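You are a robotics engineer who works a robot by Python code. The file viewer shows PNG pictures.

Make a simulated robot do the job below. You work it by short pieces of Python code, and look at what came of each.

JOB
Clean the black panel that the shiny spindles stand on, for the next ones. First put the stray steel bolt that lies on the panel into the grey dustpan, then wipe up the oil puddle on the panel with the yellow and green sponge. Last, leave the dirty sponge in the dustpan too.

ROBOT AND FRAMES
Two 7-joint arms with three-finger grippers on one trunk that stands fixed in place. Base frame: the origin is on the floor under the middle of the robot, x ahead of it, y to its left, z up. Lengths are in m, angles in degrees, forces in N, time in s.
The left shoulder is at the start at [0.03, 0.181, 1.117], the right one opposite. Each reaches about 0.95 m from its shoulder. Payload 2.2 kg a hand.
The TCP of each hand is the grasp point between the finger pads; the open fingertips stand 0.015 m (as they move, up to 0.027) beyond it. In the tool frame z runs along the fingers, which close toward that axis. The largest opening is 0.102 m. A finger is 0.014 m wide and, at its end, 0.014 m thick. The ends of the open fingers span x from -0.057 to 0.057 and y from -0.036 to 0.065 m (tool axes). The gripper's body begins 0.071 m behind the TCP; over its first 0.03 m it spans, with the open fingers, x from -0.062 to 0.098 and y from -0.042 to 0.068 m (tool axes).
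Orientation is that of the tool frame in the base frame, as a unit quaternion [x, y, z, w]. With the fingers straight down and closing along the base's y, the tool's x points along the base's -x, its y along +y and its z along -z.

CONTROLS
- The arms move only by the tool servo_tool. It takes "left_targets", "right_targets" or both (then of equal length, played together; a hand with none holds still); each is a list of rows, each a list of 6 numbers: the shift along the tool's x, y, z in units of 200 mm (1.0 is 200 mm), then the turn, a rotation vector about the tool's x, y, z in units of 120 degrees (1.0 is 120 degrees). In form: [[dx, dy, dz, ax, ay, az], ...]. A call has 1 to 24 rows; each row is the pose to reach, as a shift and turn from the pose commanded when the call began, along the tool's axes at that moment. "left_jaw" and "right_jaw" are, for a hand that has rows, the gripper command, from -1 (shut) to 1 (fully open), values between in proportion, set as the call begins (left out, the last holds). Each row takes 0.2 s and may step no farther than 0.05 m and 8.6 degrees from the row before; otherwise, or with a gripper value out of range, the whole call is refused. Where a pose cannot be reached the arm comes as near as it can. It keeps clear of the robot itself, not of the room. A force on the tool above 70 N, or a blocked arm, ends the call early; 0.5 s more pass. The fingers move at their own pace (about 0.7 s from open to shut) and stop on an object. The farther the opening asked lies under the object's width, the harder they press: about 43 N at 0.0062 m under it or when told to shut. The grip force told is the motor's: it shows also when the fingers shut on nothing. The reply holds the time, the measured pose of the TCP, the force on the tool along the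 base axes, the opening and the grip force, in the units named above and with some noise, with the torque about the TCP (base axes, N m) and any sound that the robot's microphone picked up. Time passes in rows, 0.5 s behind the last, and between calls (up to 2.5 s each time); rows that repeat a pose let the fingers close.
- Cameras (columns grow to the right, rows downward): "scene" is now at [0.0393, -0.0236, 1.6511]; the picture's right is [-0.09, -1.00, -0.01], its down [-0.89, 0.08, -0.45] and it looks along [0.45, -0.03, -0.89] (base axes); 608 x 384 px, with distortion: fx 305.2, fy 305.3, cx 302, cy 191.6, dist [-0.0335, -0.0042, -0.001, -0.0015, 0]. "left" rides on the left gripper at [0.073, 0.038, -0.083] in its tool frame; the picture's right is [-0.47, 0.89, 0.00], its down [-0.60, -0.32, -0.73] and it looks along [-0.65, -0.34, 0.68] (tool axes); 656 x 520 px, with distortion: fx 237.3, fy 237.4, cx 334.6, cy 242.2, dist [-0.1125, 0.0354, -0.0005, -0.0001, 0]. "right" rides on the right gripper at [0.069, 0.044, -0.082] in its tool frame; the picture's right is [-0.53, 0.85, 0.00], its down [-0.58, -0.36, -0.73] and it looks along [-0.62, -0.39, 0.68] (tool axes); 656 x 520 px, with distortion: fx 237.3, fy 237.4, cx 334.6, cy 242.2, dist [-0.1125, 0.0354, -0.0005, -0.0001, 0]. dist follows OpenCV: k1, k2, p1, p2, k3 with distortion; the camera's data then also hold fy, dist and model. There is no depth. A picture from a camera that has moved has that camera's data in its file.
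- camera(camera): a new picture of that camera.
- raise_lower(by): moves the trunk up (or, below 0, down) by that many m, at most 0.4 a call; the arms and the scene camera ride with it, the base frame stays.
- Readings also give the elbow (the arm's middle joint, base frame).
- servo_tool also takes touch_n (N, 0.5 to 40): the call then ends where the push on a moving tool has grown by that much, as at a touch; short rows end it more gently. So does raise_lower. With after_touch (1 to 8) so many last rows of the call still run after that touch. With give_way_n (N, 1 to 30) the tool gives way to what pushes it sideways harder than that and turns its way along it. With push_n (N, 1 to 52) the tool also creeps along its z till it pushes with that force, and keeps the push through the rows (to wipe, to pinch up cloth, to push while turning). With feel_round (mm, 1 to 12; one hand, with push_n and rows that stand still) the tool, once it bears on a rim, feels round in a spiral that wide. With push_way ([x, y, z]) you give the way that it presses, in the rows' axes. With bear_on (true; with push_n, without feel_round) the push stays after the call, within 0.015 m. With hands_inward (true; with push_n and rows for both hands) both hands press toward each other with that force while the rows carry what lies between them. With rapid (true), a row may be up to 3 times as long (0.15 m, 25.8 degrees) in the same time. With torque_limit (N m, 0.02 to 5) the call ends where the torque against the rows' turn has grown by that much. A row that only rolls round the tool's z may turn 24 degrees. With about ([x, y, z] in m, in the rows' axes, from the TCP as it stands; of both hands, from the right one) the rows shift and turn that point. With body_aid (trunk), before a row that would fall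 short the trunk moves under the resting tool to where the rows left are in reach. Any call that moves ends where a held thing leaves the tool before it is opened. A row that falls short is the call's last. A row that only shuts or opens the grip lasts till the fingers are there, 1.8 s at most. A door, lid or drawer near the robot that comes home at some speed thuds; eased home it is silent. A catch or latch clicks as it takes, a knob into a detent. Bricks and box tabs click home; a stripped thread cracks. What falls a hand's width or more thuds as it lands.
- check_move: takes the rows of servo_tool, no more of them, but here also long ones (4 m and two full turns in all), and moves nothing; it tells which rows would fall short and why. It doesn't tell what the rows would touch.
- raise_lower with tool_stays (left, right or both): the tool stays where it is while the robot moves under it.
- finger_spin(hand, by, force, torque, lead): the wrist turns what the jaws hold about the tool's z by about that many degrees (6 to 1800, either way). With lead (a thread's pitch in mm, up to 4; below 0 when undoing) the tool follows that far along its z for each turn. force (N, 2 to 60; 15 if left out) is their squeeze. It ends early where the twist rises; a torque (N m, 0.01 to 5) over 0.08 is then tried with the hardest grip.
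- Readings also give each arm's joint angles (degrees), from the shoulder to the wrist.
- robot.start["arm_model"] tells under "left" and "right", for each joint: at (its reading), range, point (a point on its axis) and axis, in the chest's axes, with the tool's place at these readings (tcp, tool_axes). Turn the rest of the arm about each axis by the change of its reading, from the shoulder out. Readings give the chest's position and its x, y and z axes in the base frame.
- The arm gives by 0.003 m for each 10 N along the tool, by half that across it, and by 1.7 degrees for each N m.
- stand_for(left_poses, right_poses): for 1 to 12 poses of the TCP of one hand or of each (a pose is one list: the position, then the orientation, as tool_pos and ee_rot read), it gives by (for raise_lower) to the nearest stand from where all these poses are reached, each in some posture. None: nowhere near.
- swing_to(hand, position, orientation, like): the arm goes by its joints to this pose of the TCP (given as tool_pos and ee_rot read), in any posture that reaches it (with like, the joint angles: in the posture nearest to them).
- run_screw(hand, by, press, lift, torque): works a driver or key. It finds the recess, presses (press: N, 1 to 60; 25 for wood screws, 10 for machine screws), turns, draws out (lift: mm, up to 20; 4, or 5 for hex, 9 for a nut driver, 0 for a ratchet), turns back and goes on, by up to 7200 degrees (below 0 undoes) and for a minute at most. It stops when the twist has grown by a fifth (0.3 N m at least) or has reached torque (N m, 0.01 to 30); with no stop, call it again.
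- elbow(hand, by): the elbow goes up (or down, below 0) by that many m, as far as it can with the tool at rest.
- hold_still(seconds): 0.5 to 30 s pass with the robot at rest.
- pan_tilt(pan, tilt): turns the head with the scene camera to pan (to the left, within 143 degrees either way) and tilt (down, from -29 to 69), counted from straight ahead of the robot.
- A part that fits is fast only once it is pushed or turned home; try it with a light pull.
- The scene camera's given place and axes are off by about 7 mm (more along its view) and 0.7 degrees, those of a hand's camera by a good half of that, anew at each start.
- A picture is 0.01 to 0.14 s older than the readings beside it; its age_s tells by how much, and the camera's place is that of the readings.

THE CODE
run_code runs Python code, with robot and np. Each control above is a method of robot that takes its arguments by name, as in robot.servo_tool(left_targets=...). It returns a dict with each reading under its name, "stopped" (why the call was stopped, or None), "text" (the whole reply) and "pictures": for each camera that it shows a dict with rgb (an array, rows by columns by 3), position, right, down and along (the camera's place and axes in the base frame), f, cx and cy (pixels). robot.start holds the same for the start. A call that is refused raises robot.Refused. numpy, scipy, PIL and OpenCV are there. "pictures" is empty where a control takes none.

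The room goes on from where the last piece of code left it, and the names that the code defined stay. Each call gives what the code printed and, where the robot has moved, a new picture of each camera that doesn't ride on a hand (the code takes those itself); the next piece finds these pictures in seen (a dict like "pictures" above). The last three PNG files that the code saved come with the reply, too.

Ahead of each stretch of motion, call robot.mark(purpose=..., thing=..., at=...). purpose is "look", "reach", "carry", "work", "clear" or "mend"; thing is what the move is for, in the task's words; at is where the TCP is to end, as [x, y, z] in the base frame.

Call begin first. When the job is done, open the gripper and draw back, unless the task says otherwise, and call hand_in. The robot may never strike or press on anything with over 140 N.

Request:
begin()

```text
The code runs in /workdir/runs/start0.
clock: 0.0
left_tool_pos: [0.2135, -0.0172, 0.5734]
left_ee_rot: [-0.122, 0.978, -0.165, 0.021]
left_ft_force: [-0.2, -0.4, 0.5]
left_moment: [0.0, 0.01, -0.04]
left_grip_width: 0.1
left_grip_force: 0.1
left_joint angles: [0.7, 74.2, 36.3, 106.7, 1.2, -41.9, 11.7]
left_elbow: [0.3732, 0.1689, 1.0688]
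right_tool_pos: [0.2444, -0.2653, 0.6085]
right_ee_rot: [0.039, 0.985, 0.165, 0.018]
right_ft_force: [0.7, 0.5, 0.3]
right_moment: [0.0, 0.0, -0.02]
right_grip_width: 0.0996
right_grip_force: 0.0
right_joint angles: [49.8, 47.5, 30.5, 110.7, -5.0, -11.9, -40.9]
right_elbow: [0.2439, -0.4615, 1.1506]
trunk travel left (down, up): [-0.201, 0.339]
chest position: [0.0019, -0.0123, 1.117]
chest axes: [[1.0, 0.0, -0.0017], [0.0, 0.9999, 0.0105], [0.0017, -0.0105, 0.9999]]
head pan, tilt: [-5.0, 63.1]
at 0 s; pictures: scene
```

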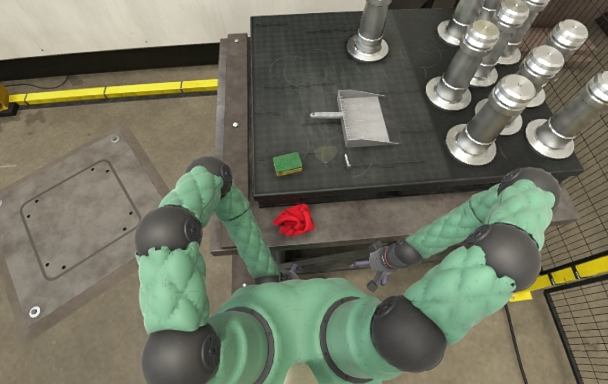

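```python
import numpy as np, cv2
from PIL import Image
s=robot.start
print(s.keys())
for k,v in s.items():
    if k not in('pictures',): print(k,v)
p=s['pictures']
for k,v in p.items():
    print(k,{a:b for a,b in v.items() if a!='rgb'})
im=p['scene']['rgb']
Image.fromarray(im[70:250,230:470]).resize((1440,1080),Image.BICUBIC).save('a.png')
Image.fromarray(im).resize((1520,960),Image.BICUBIC).save('b.png')
```

```text
dict_keys(['stopped', 'text', 'clock', 'left_tool_pos', 'left_ee_rot', 'left_ft_force', 'left_moment', 'left_grip_width', 'left_grip_force', 'left_joint angles', 'left_elbow', 'right_tool_pos', 'right_ee_rot', 'right_ft_force', 'right_moment', 'right_grip_width', 'right_grip_force', 'right_joint angles', 'right_elbow', 'trunk travel left (down, up)', 'chest position', 'chest axes', 'head pan, tilt', 'pictures', 'arm_model'])
stopped None
text clock: 0.0
left_tool_pos: [0.2135, -0.0172, 0.5734]
left_ee_rot: [-0.122, 0.978, -0.165, 0.021]
left_ft_force: [-0.2, -0.4, 0.5]
left_moment: [0.0, 0.01, -0.04]
left_grip_width: 0.1
left_grip_force: 0.1
left_joint angles: [0.7, 74.2, 36.3, 106.7, 1.2, -41.9, 11.7]
left_elbow: [0.3732, 0.1689, 1.0688]
right_tool_pos: [0.2444, -0.2653, 0.6085]
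right_ee_rot: [0.039, 0.985, 0.165, 0.018]
right_ft_force: [0.7, 0.5, 0.3]
right_moment: [0.0, 0.0, -0.02]
right_grip_width: 0.0996
right_grip_force: 0.0
right_joint angles: [49.8, 47.5, 30.5, 110.7, -5.0, -11.9, -40.9]
right_elbow: [0.2439, -0.4615, 1.1506]
trunk travel left (down, up): [-0.201, 0.339]
chest position: [0.0019, -0.0123, 1.117]
chest axes: [[1.0, 0.0, -0.0017], [0.0, 0.9999, 0.0105], [0.0017, -0.0105, 0.9999]]
head pan, tilt: [-5.0, 63.1]
clock 0.0
left_tool_pos [0.2135, -0.0172, 0.5734]
left_ee_rot [-0.122, 0.978, -0.165, 0.021]
left_ft_force [-0.2, -0.4, 0.5]
left_moment [0.0, 0.01, -0.04]
left_grip_width 0.1
left_grip_force 0.1
left_joint angles [0.7, 74.2, 36.3, 106.7, 1.2, -41.9, 11.7]
left_elbow [0.3732, 0.1689, 1.0688]
right_tool_pos [0.2444, -0.2653, 0.6085]
right_ee_rot [0.039, 0.985, 0.165, 0.018]
right_ft_force [0.7, 0.5, 0.3]
right_moment [0.0, 0.0, -0.02]
right_grip_width 0.0996
right_grip_force 0.0
right_joint angles [49.8, 47.5, 30.5, 110.7, -5.0, -11.9, -40.9]
right_elbow [0.2439, -0.4615, 1.1506]
trunk travel left (down, up) [-0.201, 0.339]
chest position [0.0019, -0.0123, 1.117]
chest axes [[1.0, 0.0, -0.0017], [0.0, 0.9999, 0.0105], [0.0017, -0.0105, 0.9999]]
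head pan, tilt [-5.0, 63.1]
arm_model {'left': {'at': [0.73, 74.16, 36.3, 106.71, 1.17, -41.91, 11.73], 'range': [[-129.0, 129.0], [-84.0, 118.0], [-26.0, 95.0], [2.0, 147.0], [-164.0, 164.0], [-115.0, 115.0], [-172.0, 172.0]], 'point': [[0.0283, 0.1339, -0.1588], [0.0281, 0.193, -0.0021], [0.208, 0.2132, 0.0452], [0.3703, 0.1795, -0.0498], [0.334, 0.1399, -0.1536], [0.1923, 0.0721, -0.3285], [0.1982, 0.0484, -0.3941]], 'axis': [[-0.0016, 0.3528, 0.9357], [-0.0122, 0.9356, -0.3528], [-0.0122, 0.9356, -0.3528], [-0.0122, 0.9356, -0.3528], [0.6028, 0.2884, 0.744], [-0.0284, 0.9396, -0.3412], [-0.084, 0.3378, 0.9375]], 'slides': [False, False, False, False, False, False, False], 'tcp': [0.2115, -0.0051, -0.5427], 'tool_axes': [[-0.9695, -0.2452, 0.0015], [-0.2304, 0.9087, -0.3481], [0.084, -0.3378, -0.9375]]}, 'right': {'at': [49.79, 47.52, 30.47, 110.72, -4.97, -11.9, -40.93], 'range': [[-129.0, 129.0], [-84.0, 118.0], [-26.0, 95.0], [2.0, 147.0], [-164.0, 164.0], [-115.0, 115.0], [-172.0, 172.0]], 'point': [[0.0283, -0.1137, -0.1562], [0.028, -0.1695, 0.0017], [0.117, -0.311, 0.086], [0.2404, -0.4491, 0.0393], [0.2541, -0.4258, -0.0745], [0.2315, -0.3228, -0.2845], [0.235, -0.3015, -0.3511]], 'axis': [[0.0016, 0.333, -0.9429], [0.7633, 0.6088, 0.2163], [0.7633, 0.6088, 0.2163], [0.7633, 0.6088, 0.2163], [-0.0963, 0.4382, -0.8937], [0.7051, 0.6638, 0.2496], [0.0507, 0.3038, -0.9514]], 'slides': [False, False, False, False, False, False, False], 'tcp': [0.243, -0.2534, -0.5019], 'tool_axes': [[-0.9963, 0.0814, -0.0271], [0.0692, 0.9493, 0.3068], [0.0507, 0.3038, -0.9514]]}}
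scene {'position': array([ 0.0393, -0.0236,  1.6511]), 'right': array([-0.0878, -0.9961, -0.0104]), 'down': array([-0.8889,  0.083 , -0.4505]), 'along': array([ 0.4496, -0.0303, -0.8927]), 'f': 305.2, 'cx': 302.0, 'cy': 191.6, 'fy': 305.3, 'dist': array([-0.0335, -0.0042, -0.001 , -0.0015,  0.    ]), 'model': 'radial', 'age_s': 0.064}
right {'position': array([ 0.1752, -0.2467,  0.6998]), 'right': array([0.5918, 0.7531, 0.2875]), 'down': array([ 0.5144, -0.6275,  0.5845]), 'along': array([ 0.6206, -0.198 , -0.7586]), 'f': 237.3, 'cx': 334.6, 'cy': 242.2, 'fy': 237.4, 'dist': array([-1.125e-01,  3.540e-02, -5.000e-04, -1.000e-04,  0.000e+00]), 'model': 'radial', 'age_s': 0.068}
left {'position': array([0.1272, 0.0259, 0.6403]), 'right': array([ 0.2456,  0.9249, -0.29  ]), 'down': array([0.5999, 0.09  , 0.795 ]), 'along': array([ 0.7614, -0.3692, -0.5327]), 'f': 237.3, 'cx': 334.6, 'cy': 242.2, 'fy': 237.4, 'dist': array([-1.125e-01,  3.540e-02, -5.000e-04, -1.000e-04,  0.000e+00]), 'model': 'radial', 'age_s': 0.072}
at 0 s; pictures: a.png, b.png
```

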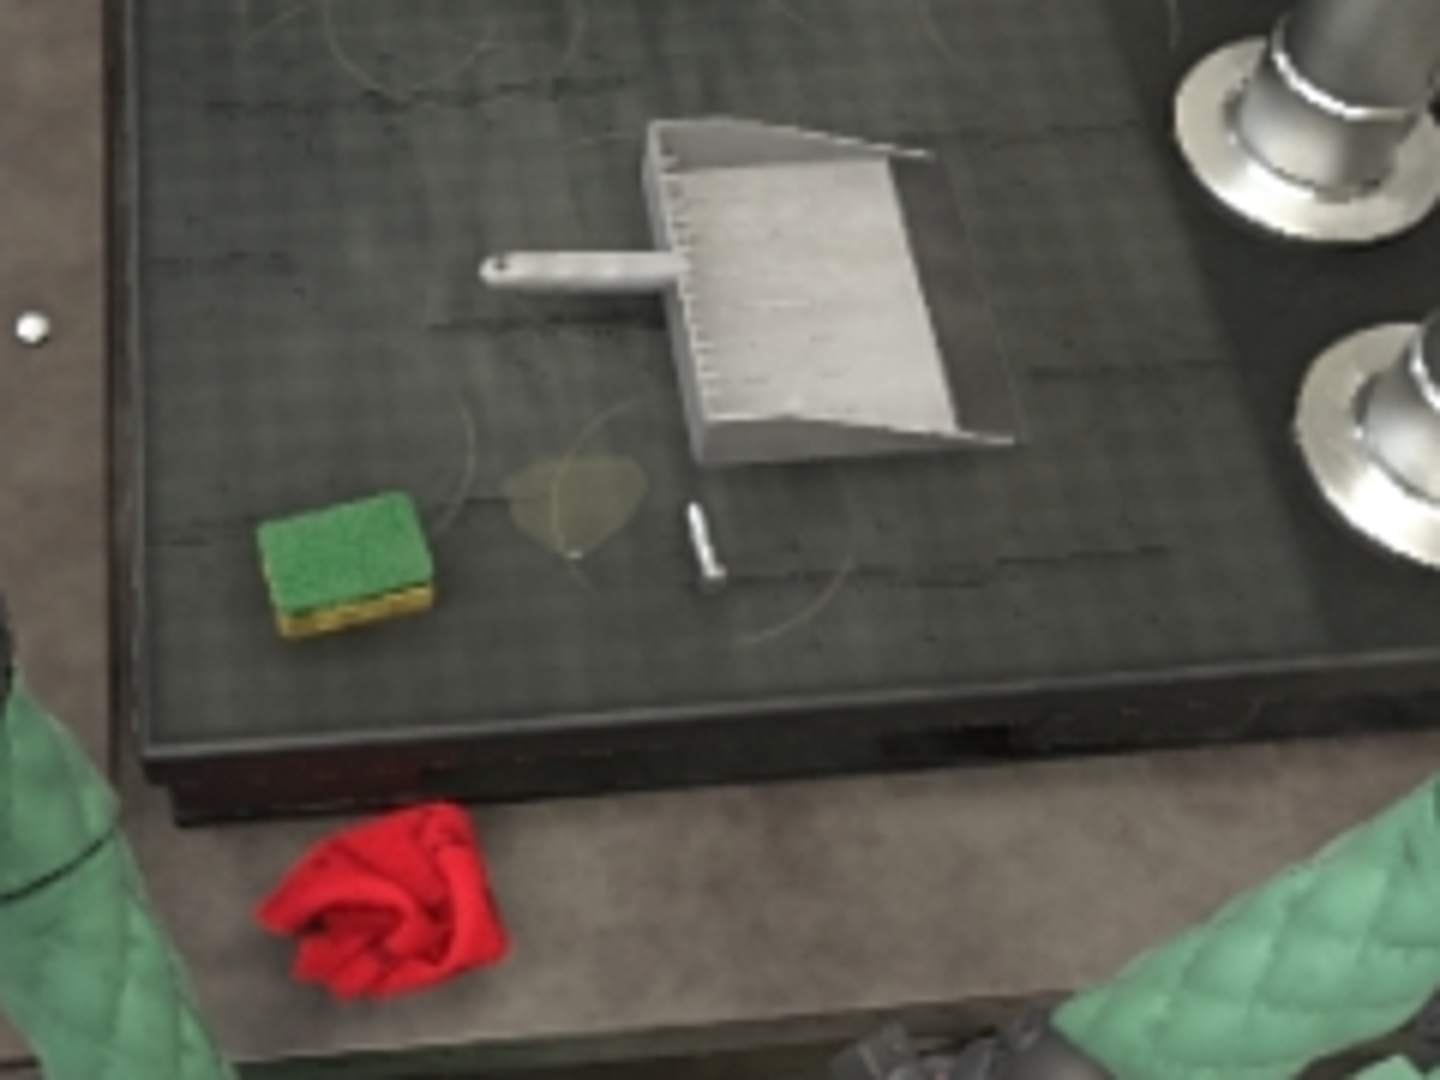

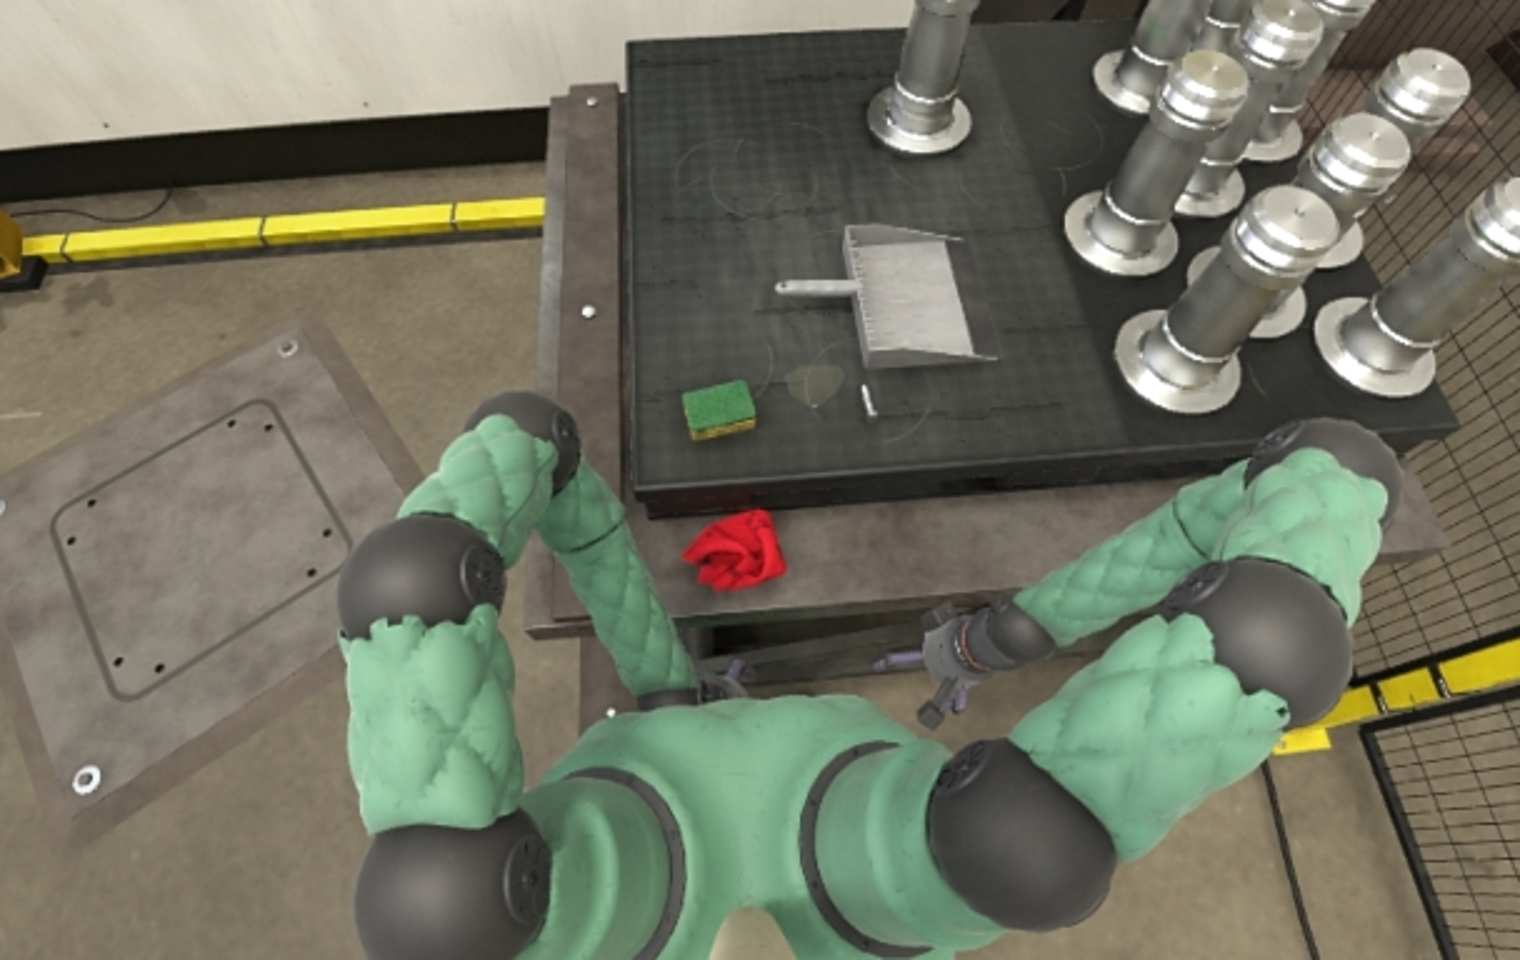

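```python
Image.fromarray(p['left']['rgb']).resize((1312,1040),Image.BICUBIC).save('l.png')
Image.fromarray(p['right']['rgb']).resize((1312,1040),Image.BICUBIC).save('r.png')
```

```text
at 0 s; pictures: l.png, r.png
```

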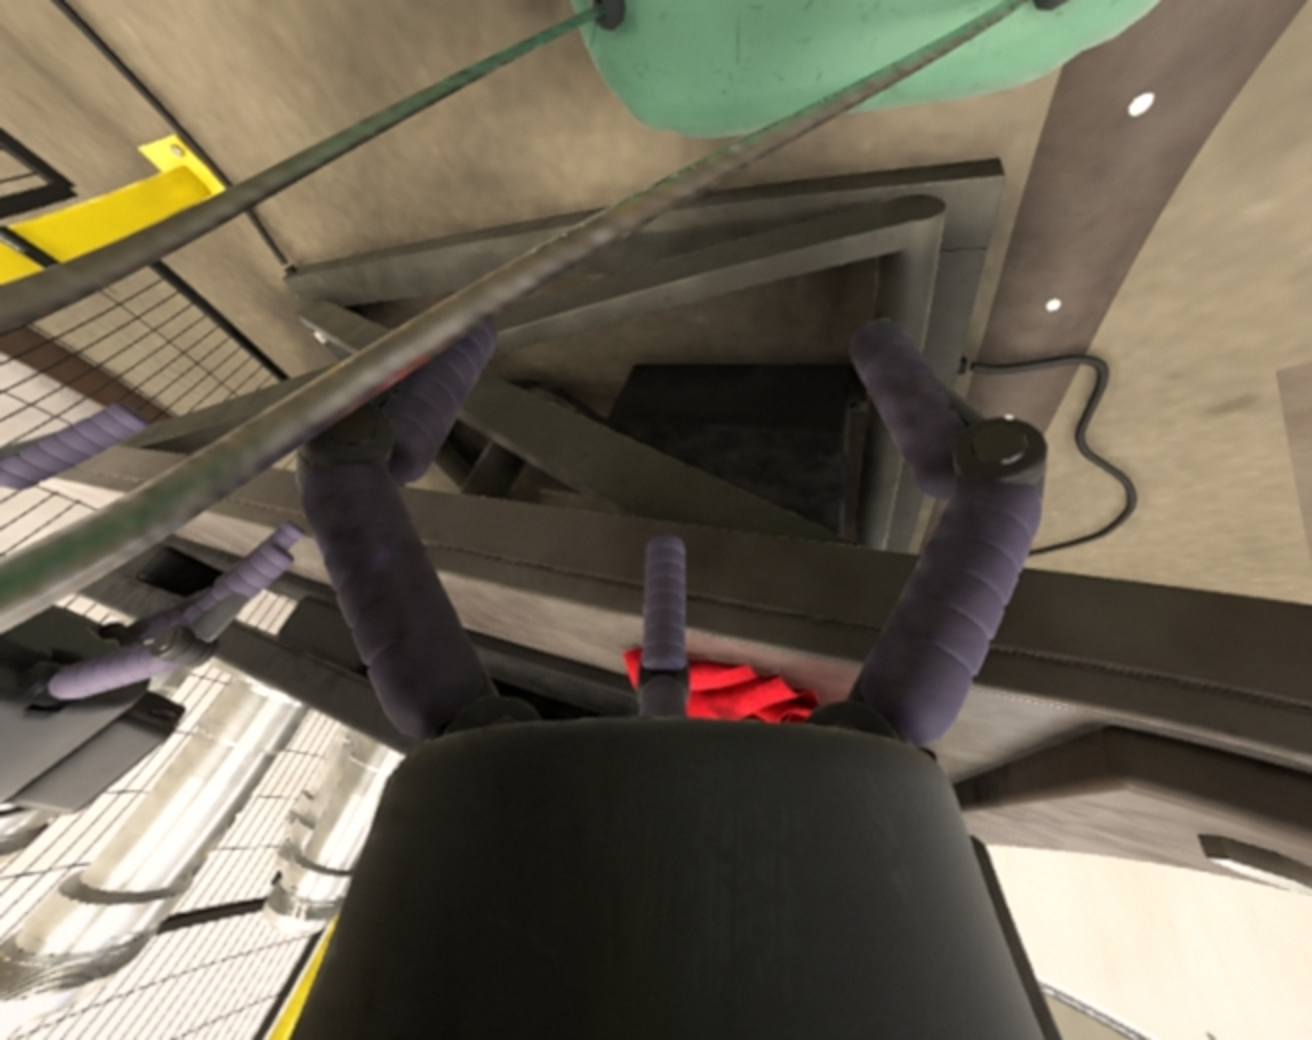

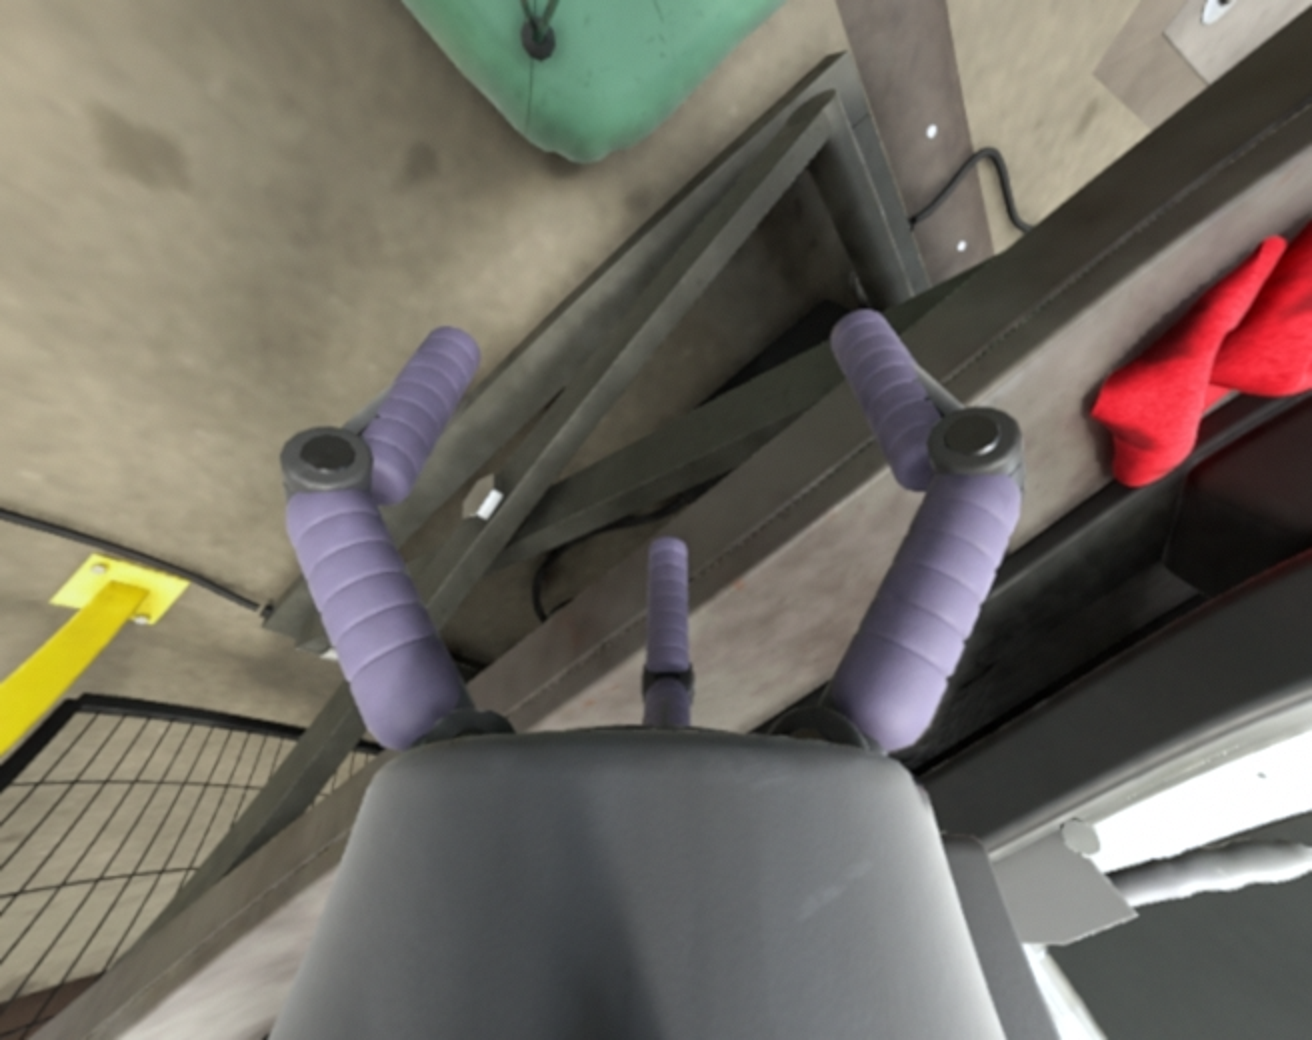

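```python
from scipy.spatial.transform import Rotation as Rot, Slerp
def Kof(c): return np.array([[c['f'],0,c['cx']],[0,c.get('fy',c['f']),c['cy']],[0,0,1.]])
def Rof(c): return np.array([c['right'],c['down'],c['along']]).T
def ray(c,u,v):
    n=cv2.undistortPointsIter(np.array([[[u,v]]],float),Kof(c),np.array(c['dist'],float),None,None,(3,100,1e-9))[0,0]
    d=Rof(c)@np.array([n[0],n[1],1.]); return np.array(c['position'],float),d/np.linalg.norm(d)
def onz(c,u,v,z):
    o,d=ray(c,u,v); return o+d*(z-o[2])/d[2]
def proj(c,P):
    P=np.atleast_2d(np.array(P,float)); Q=(P-c['position'])@Rof(c)
    return cv2.projectPoints(Q,np.zeros(3),np.zeros(3),Kof(c),np.array(c['dist'],float))[0][:,0]
def tri(*rs):
    A=np.zeros((3,3));b=np.zeros(3)
    for o,d in rs:
        M=np.eye(3)-np.outer(d,d);A+=M;b+=M@o
    P=np.linalg.solve(A,b)
    return P,[float(np.linalg.norm(np.cross(P-o,d))) for o,d in rs]
def crop(c,x0,y0,x1,y1,k,name,gamma=1.0,grid=10):
    im=c['rgb'][y0:y1,x0:x1].astype(float)/255
    im=(im**gamma*255).astype(np.uint8)
    im=cv2.resize(im,None,fx=k,fy=k,interpolation=cv2.INTER_CUBIC)
    im=np.ascontiguousarray(im)
    if grid:
        for x in range((x0//grid+1)*grid,x1,grid):
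            X=int((x-x0+.5)*k); cv2.line(im,(X,0),(X,8),(255,255,0),1); cv2.putText(im,str(x),(X-12,20),0,.4,(255,255,0),1)
        for y in range((y0//grid+1)*grid,y1,grid):
            Y=int((y-y0+.5)*k); cv2.line(im,(0,Y),(8,Y),(255,255,0),1); cv2.putText(im,str(y),(10,Y+4),0,.4,(255,255,0),1)
    Image.fromarray(im).save(name); return im
np.set_printoptions(precision=4,suppress=True)
S0=p['scene'];R0=p['right'];L0=p['left']
def a2(x,y): return (230+x/6-.5,70+y/6-.5)
print('bolt head',tri(ray(S0,*a2(714,582)),ray(R0,1080/2-.5,836/2-.5)))
print('rag tip',tri(ray(S0,*a2(508,945)),ray(R0,1092/2-.5,412/2-.5),ray(L0,626/2,653/2)))
# average several scene pictures
ims=[robot.camera(camera='scene')['pictures']['scene'] for i in range(6)]
S1=dict(ims[0]); S1['rgb']=np.mean([i['rgb'] for i in ims],0).astype(np.uint8)
print(S1['position'],S1['along'])
crop(S1,260,125,370,190,12,'a.png',0.8)
crop(R0,440,340,656,520,6,'r.png',1.0,20)
```

```text
bolt head (array([ 0.6077, -0.2397,  0.6958]), [0.0052021774771902505, 0.005202177477190357])
rag tip (array([ 0.4289, -0.1004,  0.5694]), [0.00816401472771323, 0.00313646872008041, 0.006803685947963678])
[ 0.0393 -0.0236  1.6511] [ 0.4496 -0.0303 -0.8927]
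at 0 s; pictures: a.png, r.png
```

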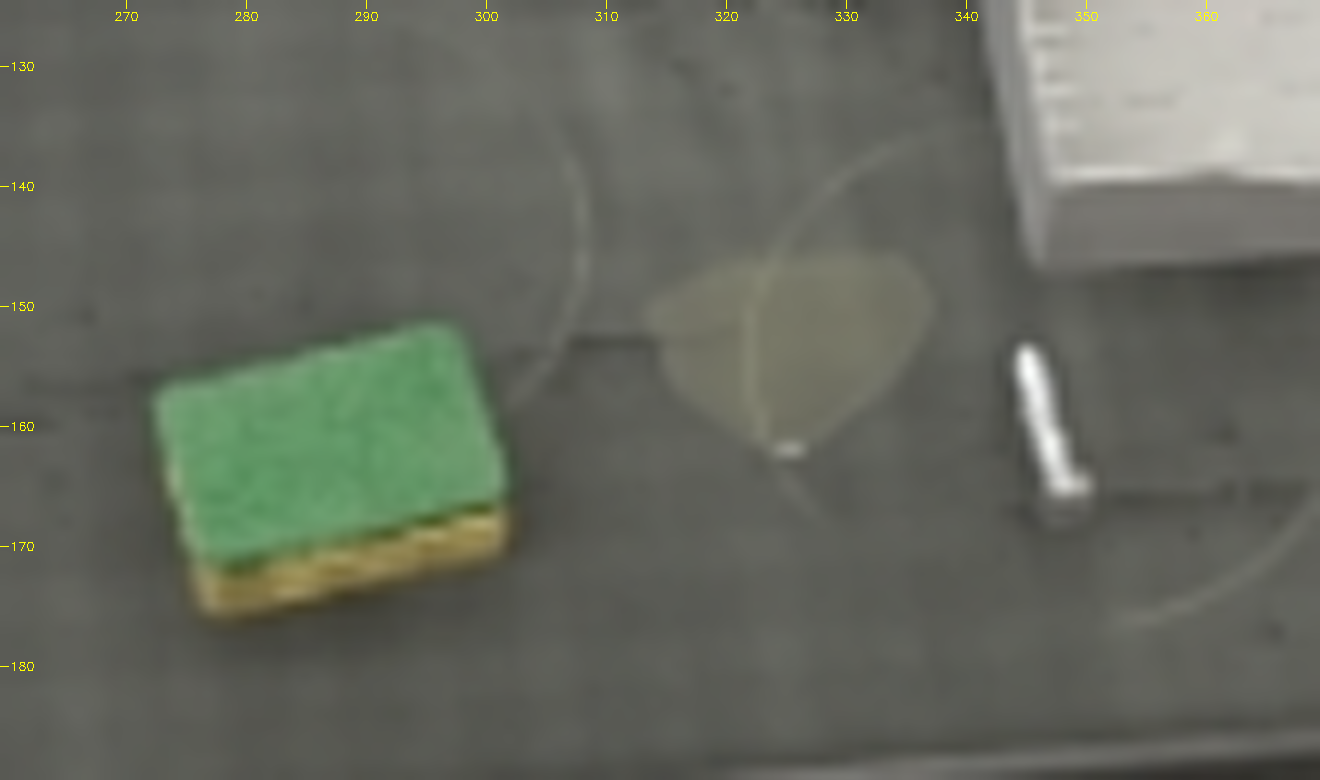

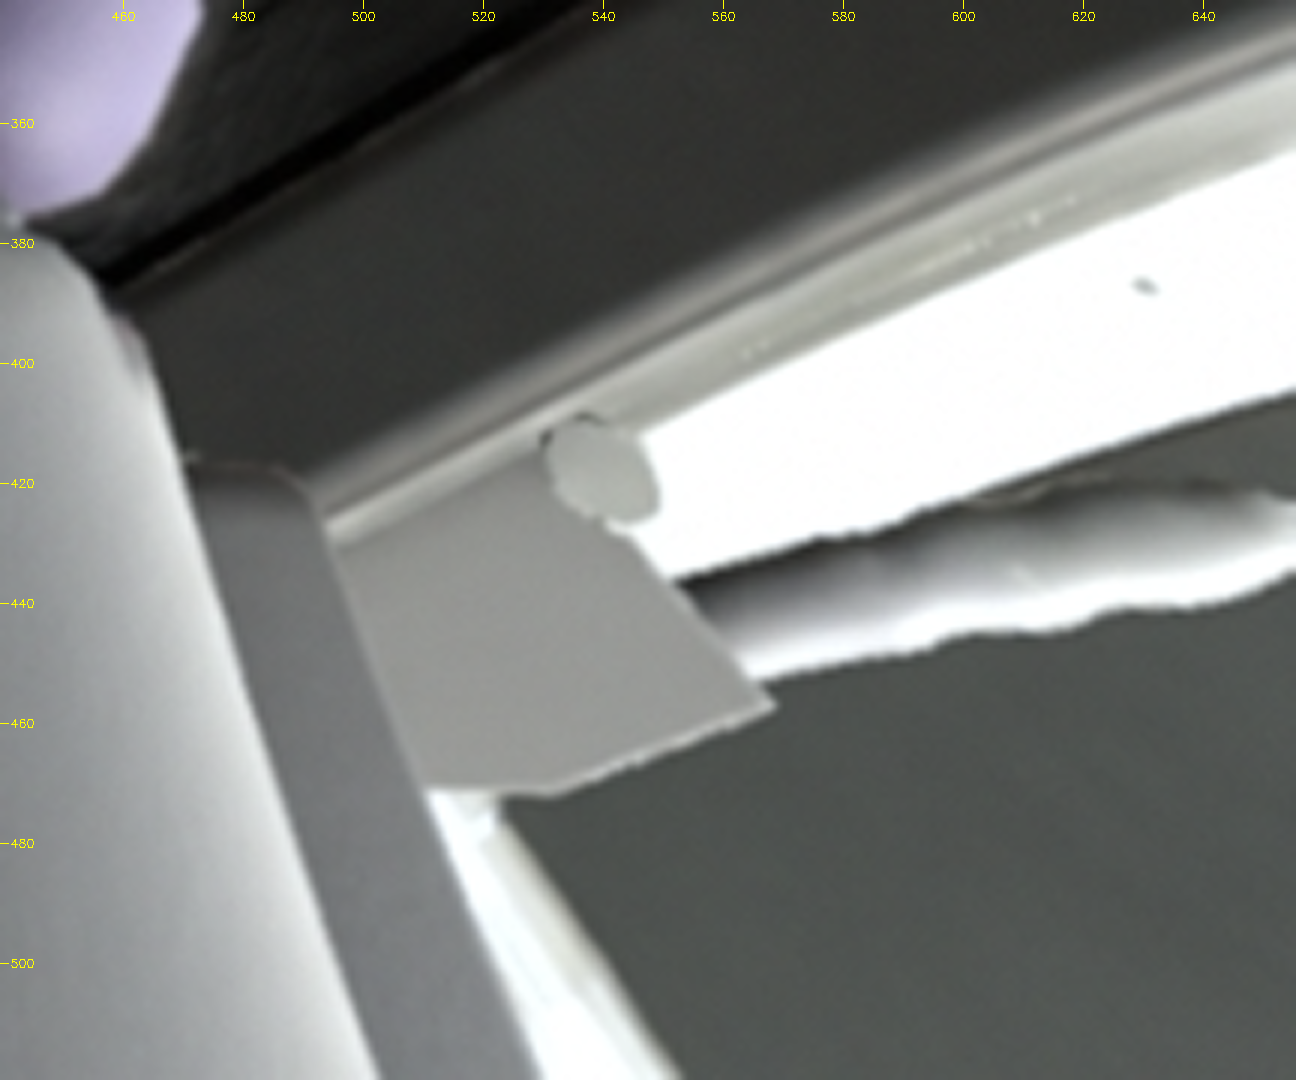

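```python
ZP=0.688
for n,(u,v),z in [('bolt head',(348.3,165.8),ZP+.008),('bolt tip',(344.8,153.3),ZP+.005),
 ('sp1',(272,157),ZP+.03),('sp2',(297.7,150.6),ZP+.03),('sp3',(302,165.6),ZP+.03),('sp4',(276,172),ZP+.03),
 ('pud L',(313,150),ZP),('pud R',(337.5,150),ZP),('pud far',(328,145.5),ZP),('pud near',(325,162.7),ZP),
 ('pan near-left bottom',a2(703,466),ZP),('pan near-right',a2(1014,441),ZP),('pan far-right',a2(934,155),ZP),('pan floor nr',a2(957,428),ZP),('pan floor fr',a2(887,160),ZP),('pan floor fl',a2(668,176),ZP),
 ('handle end',a2(482,268),ZP+.07),
 ('panel corner',a2(143,755),ZP),('panel front R',a2(1430,648),ZP),
 ('table front',a2(240,1055),.565),('table front',a2(1060,990),.565),
 ('spindle1',(1178/2.5,360/2.5),ZP+.01),('spindle2',(1121/2.5,232/2.5),ZP+.01),('spindle3',(920/2.5,120/2.5),ZP+.01)]:
    print(n,onz(S1,u,v,z))
print('pan top corner',tri(ray(S1,347,139.5),ray(R0,568,457)))
print('pan top knee',tri(ray(S1,361.5,139),ray(R0,531,472)))
crop(S1,300,75,420,160,11,'a.png',0.9)
```

```text
bolt head [ 0.6098 -0.2341  0.696 ]
bolt tip [ 0.6672 -0.2303  0.693 ]
sp1 [0.6598 0.041  0.718 ]
sp2 [ 0.6788 -0.0544  0.718 ]
sp3 [ 0.613  -0.0644  0.718 ]
sp4 [0.5953 0.0296 0.718 ]
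pud L [ 0.6966 -0.1134  0.688 ]
pud R [ 0.6879 -0.206   0.688 ]
pud far [ 0.7118 -0.1727  0.688 ]
pud near [ 0.636  -0.1518  0.688 ]
pan near-left bottom [ 0.6975 -0.2427  0.688 ]
pan near-right [ 0.6983 -0.4447  0.688 ]
pan far-right [ 0.9444 -0.4459  0.688 ]
pan floor nr [ 0.7116 -0.4103  0.688 ]
pan floor fr [ 0.9428 -0.4119  0.688 ]
pan floor fl [ 0.9421 -0.2564  0.688 ]
handle end [ 0.8115 -0.112   0.758 ]
panel corner [0.5256 0.1156 0.688 ]
panel front R [ 0.525 -0.663  0.688]
table front [0.3774 0.0776 0.565 ]
table front [ 0.3715 -0.4318  0.565 ]
spindle1 [ 0.6617 -0.7188  0.698 ]
spindle2 [ 0.926  -0.7122  0.698 ]
spindle3 [ 1.2315 -0.4258  0.698 ]
pan top corner (array([ 0.6992, -0.2442,  0.7358]), [0.005734502261220819, 0.005734502261220767])
pan top knee (array([ 0.6958, -0.2971,  0.7359]), [0.0051015466333167725, 0.005101546633316808])
at 0 s; pictures: a.png
```

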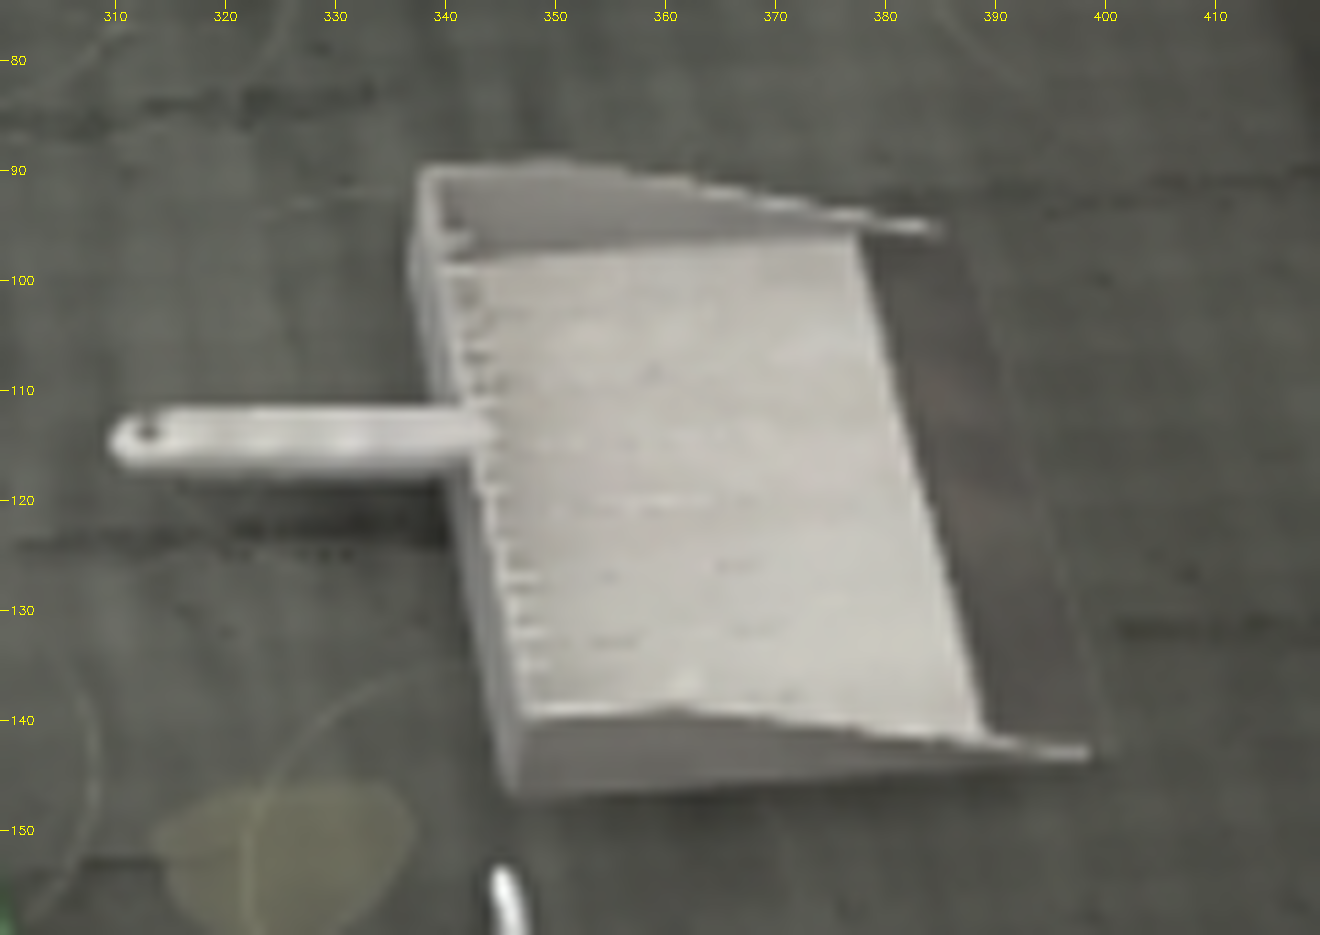

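```python
def toolR(yaw=0,lean=0,leandir=0):
    R=np.diag([-1.,1,-1])
    R=Rot.from_euler('z',yaw,degrees=True).as_matrix()@R
    a=np.radians(leandir); ax=np.array([np.sin(a),-np.cos(a),0])
    return Rot.from_rotvec(ax*np.radians(lean)).as_matrix()@R
print(toolR(0,15,0)[:,2])
def pose(P,R): return [float(x) for x in list(P)+list(Rot.from_matrix(R).as_quat())]
Rt=Rot.from_quat(s['right_ee_rot']).as_matrix();Pt=np.array(s['right_tool_pos'])
for n,(u,v) in dict(tipend=(850,312),tipc=(860,338),distbase=(920,465),knuckle=(975,455),prox1=(975,500),prox0=(890,700),base=(830,740)).items():
    o,d=ray(R0,u/2-.5,v/2-.5);o=Rt.T@(o-Pt);d=Rt.T@d
    print(n,o-d*o[0]/d[0])
for n,P,R in [('bolt',[.63,-.235,.715],toolR(0)),('sponge',[.637,-.005,.72],toolR(11)),('wipe far',[.72,-.15,.72],toolR(0)),('wipe',[.70,-.15,.72],toolR(0)),
  ('pan0',[.77,-.32,.72],toolR(0)),('pan10',[.77,-.32,.72],toolR(0,10,-10)),('pan15',[.77,-.32,.72],toolR(0,15,-10)),('pan20',[.77,-.32,.72],toolR(0,20,-10)),('pan25',[.77,-.32,.72],toolR(0,25,-10)),('pan30',[.84,-.32,.72],toolR(0,30,-10)),('pan40',[.84,-.32,.72],toolR(0,40,-10))]:
    print(n,robot.stand_for(right_poses=[pose(P,R)])['text'])
```

```text
[ 0.2588  0.     -0.9659]
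tipend [0.     0.0511 0.0241]
tipc [0.     0.0502 0.0124]
distbase [ 0.      0.049  -0.0281]
knuckle [ 0.      0.0572 -0.0302]
prox1 [ 0.      0.0539 -0.0382]
prox0 [ 0.      0.0334 -0.0635]
base [ 0.      0.0245 -0.067 ]
bolt by: -0.1
sponge by: -0.1
wipe far by: None
wipe by: -0.1
pan0 by: None
pan10 by: None
pan15 by: None
pan20 by: -0.1
pan25 by: -0.2
pan30 by: None
pan40 by: -0.2
at 0 s; pictures: scene
```

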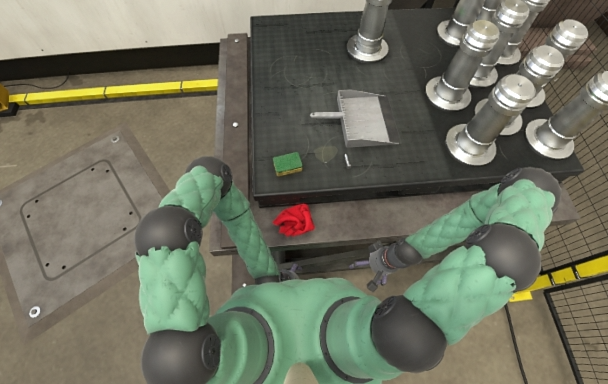

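```python
from scipy.optimize import least_squares
AM=s['arm_model']
CP=np.array(s['chest position']);CA=np.array(s['chest axes']).T
def fk(h,q,dz=0):
    m=AM[h];R=np.eye(3);t=np.zeros(3);pts=[]
    for i in range(7):
        a=np.array(m['axis'][i]);a/=np.linalg.norm(a);p_=np.array(m['point'][i])
        pts.append(R@p_+t)
        Ri=Rot.from_rotvec(a*np.radians(q[i]-m['at'][i])).as_matrix()
        t=R@(p_-Ri@p_)+t;R=R@Ri
    pts.append(R@np.array(m['tcp'])+t)
    pts=np.array(pts)@CA.T+CP+[0,0,dz]
    return pts,CA@R@np.array(m['tool_axes']).T
def ik(h,P,R,q0,dz=0):
    rg=np.array(AM[h]['range']);q0=np.clip(q0,rg[:,0]+1e-3,rg[:,1]-1e-3)
    def f(q):
        pts,Rq=fk(h,q,dz)
        return np.r_[(pts[-1]-P)*1000,Rot.from_matrix(Rq@R.T).as_rotvec()*1000,(q-q0)*0.01]
    r=least_squares(f,q0,bounds=(rg[:,0],rg[:,1]))
    return r.x,np.linalg.norm(r.fun[:3]),np.linalg.norm(r.fun[3:6])
q0=np.array(s['right_joint angles'])
pts,_=fk('right',q0);print(pts,np.linalg.norm(np.diff(pts,axis=0),axis=1))
print(fk('left',s['left_joint angles'])[0])
for dz in(0,-.1,-.15):
  print('dz',dz)
  for n,P,R in [('bolt',[.63,-.235,.715],toolR(0)),('sponge',[.637,-.005,.72],toolR(-11)),('wipe far',[.72,-.15,.72],toolR(0)),('wipe',[.70,-.15,.72],toolR(0)),('wipe8',[.73,-.15,.72],toolR(0,8)),
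  ('pan10',[.77,-.32,.72],toolR(0,10,-10)),('pan15',[.77,-.32,.72],toolR(0,15,-10)),('pan20',[.77,-.32,.72],toolR(0,20,-10)),('pan25',[.77,-.32,.72],toolR(0,25,-10)),('pan30',[.80,-.32,.72],toolR(0,30,-10)),('pan40',[.83,-.32,.72],toolR(0,40,-10))]:
    q,e,er=ik('right',np.array(P),R,q0,dz);print(n,q.round(0),round(e,1),round(er,1),fk('right',q,dz)[0][3])
```

```text
[[ 0.0299 -0.1243  0.9596]
 [ 0.0299 -0.1818  1.1169]
 [ 0.119  -0.3242  1.1996]
 [ 0.2423 -0.4618  1.1512]
 [ 0.2558 -0.4373  1.0376]
 [ 0.2329 -0.3321  0.8287]
 [ 0.2363 -0.3101  0.7624]
 [ 0.2441 -0.2605  0.6121]] [0.1675 0.1872 0.191  0.117  0.235  0.07   0.1585]
[[ 0.0299  0.1233  0.9596]
 [ 0.03    0.1807  1.1169]
 [ 0.21    0.2003  1.164 ]
 [ 0.3721  0.1675  1.0683]
 [ 0.3355  0.129   0.9642]
 [ 0.1935  0.0631  0.7889]
 [ 0.1992  0.0401  0.723 ]
 [ 0.2121 -0.0118  0.5738]]
dz 0
bolt [  10.   68.    1.   71.  148.  -40. -166.] 0.0 0.0 [ 0.3865 -0.277   1.1881]
sponge [ -10.   79.    1.   62.  152.  -45. -137.] 0.0 0.0 [ 0.3987 -0.1305  1.1683]
wipe far [   2.   90.   -6.   38.  157.  -59. -170.] 0.0 0.0 [ 0.4069 -0.1898  1.0944]
wipe [   2.   83.   -3.   48.  155.  -53. -167.] 0.0 0.0 [ 0.4064 -0.2022  1.1273]
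wipe8 [   2.   83.   -3.   49.  152.  -45. -165.] 0.0 0.0 [ 0.4064 -0.2029  1.1278]
pan10 [  13.   82.  -11.   57.  149.  -41. -172.] 52.7 28.5 [ 0.3953 -0.2769  1.139 ]
pan15 [  14.   82.  -11.   57.  148.  -36. -172.] 33.3 17.7 [ 0.394  -0.2824  1.1354]
pan20 [  15.   83.  -11.   56.  146.  -31. -172.] 14.0 7.3 [ 0.3929 -0.2875  1.1297]
pan25 [  16.   80.   -5.   54.  143.  -25. -170.] 0.0 0.0 [ 0.3909 -0.2923  1.1274]
pan30 [  15.   84.   -7.   48.  143.  -23. -170.] 0.0 0.0 [ 0.3939 -0.2825  1.1033]
pan40 [  16.   88.   -9.   46.  126.  -13. -154.] 0.0 0.0 [ 0.3942 -0.2776  1.0844]
dz -0.1
bolt [   7.   56.    2.   77.  152.  -46. -167.] 0.0 0.0 [ 0.3627 -0.2789  1.1615]
sponge [ -13.   67.    2.   68.  154.  -50. -138.] 0.0 0.0 [ 0.3815 -0.1395  1.1421]
wipe far [  -1.   76.   -4.   48.  157.  -62. -168.] 0.0 0.0 [ 0.4017 -0.2007  1.0789]
wipe [  -1.   71.   -2.   56.  156.  -58. -166.] 0.0 0.0 [ 0.3953 -0.2101  1.1048]
wipe8 [  -0.   71.   -2.   57.  153.  -49. -164.] 0.0 0.0 [ 0.3952 -0.2108  1.1055]
pan10 [  10.   72.  -11.   62.  151.  -46. -172.] 50.5 29.8 [ 0.3845 -0.2785  1.1061]
pan15 [  11.   72.  -11.   63.  149.  -41. -172.] 31.7 18.7 [ 0.3825 -0.2853  1.1065]
pan20 [  12.   71.  -11.   64.  148.  -35. -172.] 12.8 7.5 [ 0.3807 -0.292   1.1054]
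pan25 [  13.   67.   -4.   62.  145.  -29. -170.] 0.0 0.0 [ 0.3775 -0.2978  1.1071]
pan30 [  12.   71.   -5.   57.  143.  -26. -169.] 0.0 0.0 [ 0.3844 -0.291   1.088 ]
pan40 [  13.   74.   -7.   58.  126.  -16. -152.] 0.0 0.0 [ 0.3878 -0.2887  1.0748]
dz -0.15
bolt [   6.   52.    2.   78.  153.  -49. -168.] 0.0 0.0 [ 0.3479 -0.2784  1.142 ]
sponge [ -15.   62.    2.   69.  156.  -54. -139.] 0.0 0.0 [ 0.3696 -0.1434  1.1224]
wipe far [  -2.   72.   -4.   49.  158.  -65. -168.] 0.0 0.0 [ 0.395  -0.2026  1.0603]
wipe [  -2.   66.   -2.   57.  157.  -61. -166.] 0.0 0.0 [ 0.3864 -0.2117  1.0854]
wipe8 [  -2.   66.   -2.   58.  154.  -53. -165.] 0.0 0.0 [ 0.3861 -0.2124  1.0863]
pan10 [   8.   68.  -11.   64.  152.  -49. -172.] 52.8 31.8 [ 0.3759 -0.2772  1.0862]
pan15 [   9.   67.  -11.   65.  150.  -43. -172.] 34.5 20.9 [ 0.3732 -0.2843  1.0883]
pan20 [ 11.  63.   1.  54. -28.  41.   3.] 0.0 0.0 [ 0.3741 -0.291   1.0721]
pan25 [ 11.  58.   5.  59. -33.  33.   8.] 0.0 0.0 [ 0.366  -0.2962  1.0863]
pan30 [ 11.  62.   4.  54. -34.  30.   9.] 0.0 0.0 [ 0.3741 -0.29    1.0681]
pan40 [  11.   68.   -7.   61.  130.  -18. -156.] 0.0 0.0 [ 0.3796 -0.2901  1.0605]
at 0 s; pictures: none, as the robot has not moved
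```

```python
qn=np.array([10,65,15,50,-30,40,10.])
for dz in(0,-.1):
  print('dz',dz)
  for n,P,R in [('bolt',[.63,-.235,.715],toolR(0)),('bolt hi',[.61,-.235,.80],toolR(0)),('sponge',[.637,-.005,.72],toolR(11)),('wipe far',[.72,-.15,.72],toolR(0)),('wipe',[.70,-.15,.72],toolR(0)),('wipe8',[.73,-.15,.72],toolR(0,8)),
  ('pan10',[.77,-.32,.72],toolR(0,10,-10)),('pan15',[.77,-.32,.72],toolR(0,15,-10)),('pan20',[.77,-.32,.72],toolR(0,20,-10)),('pan25',[.77,-.32,.72],toolR(0,25,-10)),('pan30',[.80,-.32,.72],toolR(0,30,-10)),('pan35',[.85,-.32,.72],toolR(0,35,-10))]:
    q,e,er=ik('right',np.array(P),R,qn,dz);pt=fk('right',q,dz)[0];print(n,q.round(0),round(e,1),round(er,1),pt[3],np.linalg.norm(pt[5]-pt[1]).round(3))
def rows_from(P0,R0_,poses):
    return [[float(x) for x in np.r_[R0_.T@(np.array(P)-P0)/0.2,np.degrees(Rot.from_matrix(R0_.T@R).as_rotvec())/120]] for P,R in poses]
def bez(ctrl,t):
    c=[np.array(x,float) for x in ctrl]
    while len(c)>1: c=[a*(1-t)+b*t for a,b in zip(c[:-1],c[1:])]
    return c[0]
qe,_,_=ik('right',np.array([.615,-.24,.80]),toolR(4),qn)
for t in np.linspace(0,1,11):
    q=q0*(1-t)+qe*t;pt,R=fk('right',q);print(q.round(0),pt[-1],R[:,2])
```

```text
dz 0
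bolt [ 10.  60.  20.  59. -30.  42.  13.] 0.0 0.0 [ 0.3772 -0.272   1.1792] 0.627
bolt hi [  8.  47.  21.  70. -29.  44.  14.] 0.0 0.0 [ 0.3509 -0.2798  1.2558] 0.589
sponge [-10.  72.  18.  50. -27.  47.  19.] 0.0 0.0 [ 0.3897 -0.1288  1.159 ] 0.654
wipe far [  2.  87.   3.  32. -23.  60.   9.] 0.0 0.0 [ 0.4041 -0.1875  1.0886] 0.711
wipe [  2.  78.   9.  40. -25.  55.  12.] 0.0 0.0 [ 0.4017 -0.1994  1.12  ] 0.692
wipe8 [  2.  78.  10.  40. -27.  47.  14.] 0.0 0.0 [ 0.401  -0.1997  1.1196] 0.691
pan10 [ 15.  99. -11.  18. -21.  60.  -8.] 7.5 1.6 [ 0.3913 -0.2495  1.0283] 0.726
pan15 [ 15.  86.   1.  29. -24.  47.  -4.] 0.0 0.0 [ 0.3934 -0.2686  1.0741] 0.716
pan20 [ 15.  77.   7.  37. -28.  36.   1.] 0.0 0.0 [ 0.3896 -0.28    1.1022] 0.699
pan25 [ 16.  72.  13.  41. -34.  27.   7.] 0.0 0.0 [ 0.3845 -0.2868  1.1174] 0.683
pan30 [ 15.  78.  10.  36. -35.  25.   7.] 0.0 0.0 [ 0.3884 -0.2774  1.0936] 0.697
pan35 [ 15. 102. -11.  18. -24.  32.  -5.] 5.3 0.8 [ 0.3873 -0.2415  1.0084] 0.726
dz -0.1
bolt [  7.  49.  19.  66. -28.  47.  12.] 0.0 0.0 [ 0.3557 -0.275   1.1532] 0.607
bolt hi [  5.  38.  18.  74. -26.  52.  12.] 0.0 0.0 [ 0.321  -0.2792  1.2165] 0.583
sponge [-13.  60.  17.  57. -25.  52.  19.] 0.0 0.0 [ 0.3744 -0.1381  1.1333] 0.636
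wipe far [ -1.  72.   6.  40. -23.  63.  11.] 0.0 0.0 [ 0.399  -0.1985  1.0726] 0.694
wipe [ -1.  66.  11.  47. -24.  59.  13.] 0.0 0.0 [ 0.3914 -0.2076  1.0976] 0.674
wipe8 [ -0.  65.  12.  47. -26.  51.  15.] 0.0 0.0 [ 0.3907 -0.208   1.0975] 0.673
pan10 [ 12.  79.  -1.  29. -22.  60.  -5.] 0.0 0.0 [ 0.3964 -0.2683  1.0283] 0.717
pan15 [ 12.  70.   5.  39. -25.  49.  -1.] 0.0 0.0 [ 0.3878 -0.2805  1.0633] 0.698
pan20 [ 12.  64.  10.  45. -28.  39.   3.] 0.0 0.0 [ 0.3797 -0.2879  1.0841] 0.68
pan25 [ 13.  59.  14.  50. -33.  31.   8.] 0.0 0.0 [ 0.3722 -0.2931  1.0976] 0.662
pan30 [ 12.  63.  13.  45. -35.  28.   9.] 0.0 0.0 [ 0.3793 -0.2862  1.0781] 0.675
pan35 [ 12.  77.   4.  32. -30.  30.   3.] 0.0 0.0 [ 0.395  -0.2665  1.0239] 0.709
[ 50.  48.  30. 111.  -5. -12. -41.] [ 0.2441 -0.2605  0.6121] [ 0.0493  0.3137 -0.9482]
[ 46.  48.  29. 107.  -7.  -6. -36.] [ 0.2817 -0.2672  0.6132] [ 0.0436  0.3196 -0.9465]
[ 41.  48.  28. 102. -10.  -1. -31.] [ 0.32   -0.2721  0.6181] [ 0.0325  0.3181 -0.9475]
[ 37.  48.  27.  98. -12.   5. -26.] [ 0.3586 -0.2754  0.6267] [ 0.0181  0.3081 -0.9512]
[ 33.  48.  26.  94. -15.  11. -21.] [ 0.3975 -0.2768  0.6391] [ 0.0027  0.2887 -0.9574]
[ 29.  48.  25.  90. -17.  16. -16.] [ 0.4363 -0.2762  0.6555] [-0.0114  0.2598 -0.9656]
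[ 25.  48.  24.  86. -19.  22. -11.] [ 0.4746 -0.2736  0.676 ] [-0.022   0.2216 -0.9749]
[ 21.  48.  23.  81. -22.  27.  -6.] [ 0.5122 -0.2687  0.7007] [-0.0272  0.1751 -0.9842]
[ 17.  48.  22.  77. -24.  33.  -1.] [ 0.5486 -0.2616  0.7296] [-0.0257  0.1215 -0.9922]
[ 12.  48.  21.  73. -27.  39.   4.] [ 0.583  -0.252   0.7627] [-0.0167  0.0625 -0.9979]
[  8.  48.  20.  69. -29.  44.   9.] [ 0.615 -0.24   0.8  ] [-0.  0. -1.]
at 0 s; pictures: none, as the robot has not moved
```

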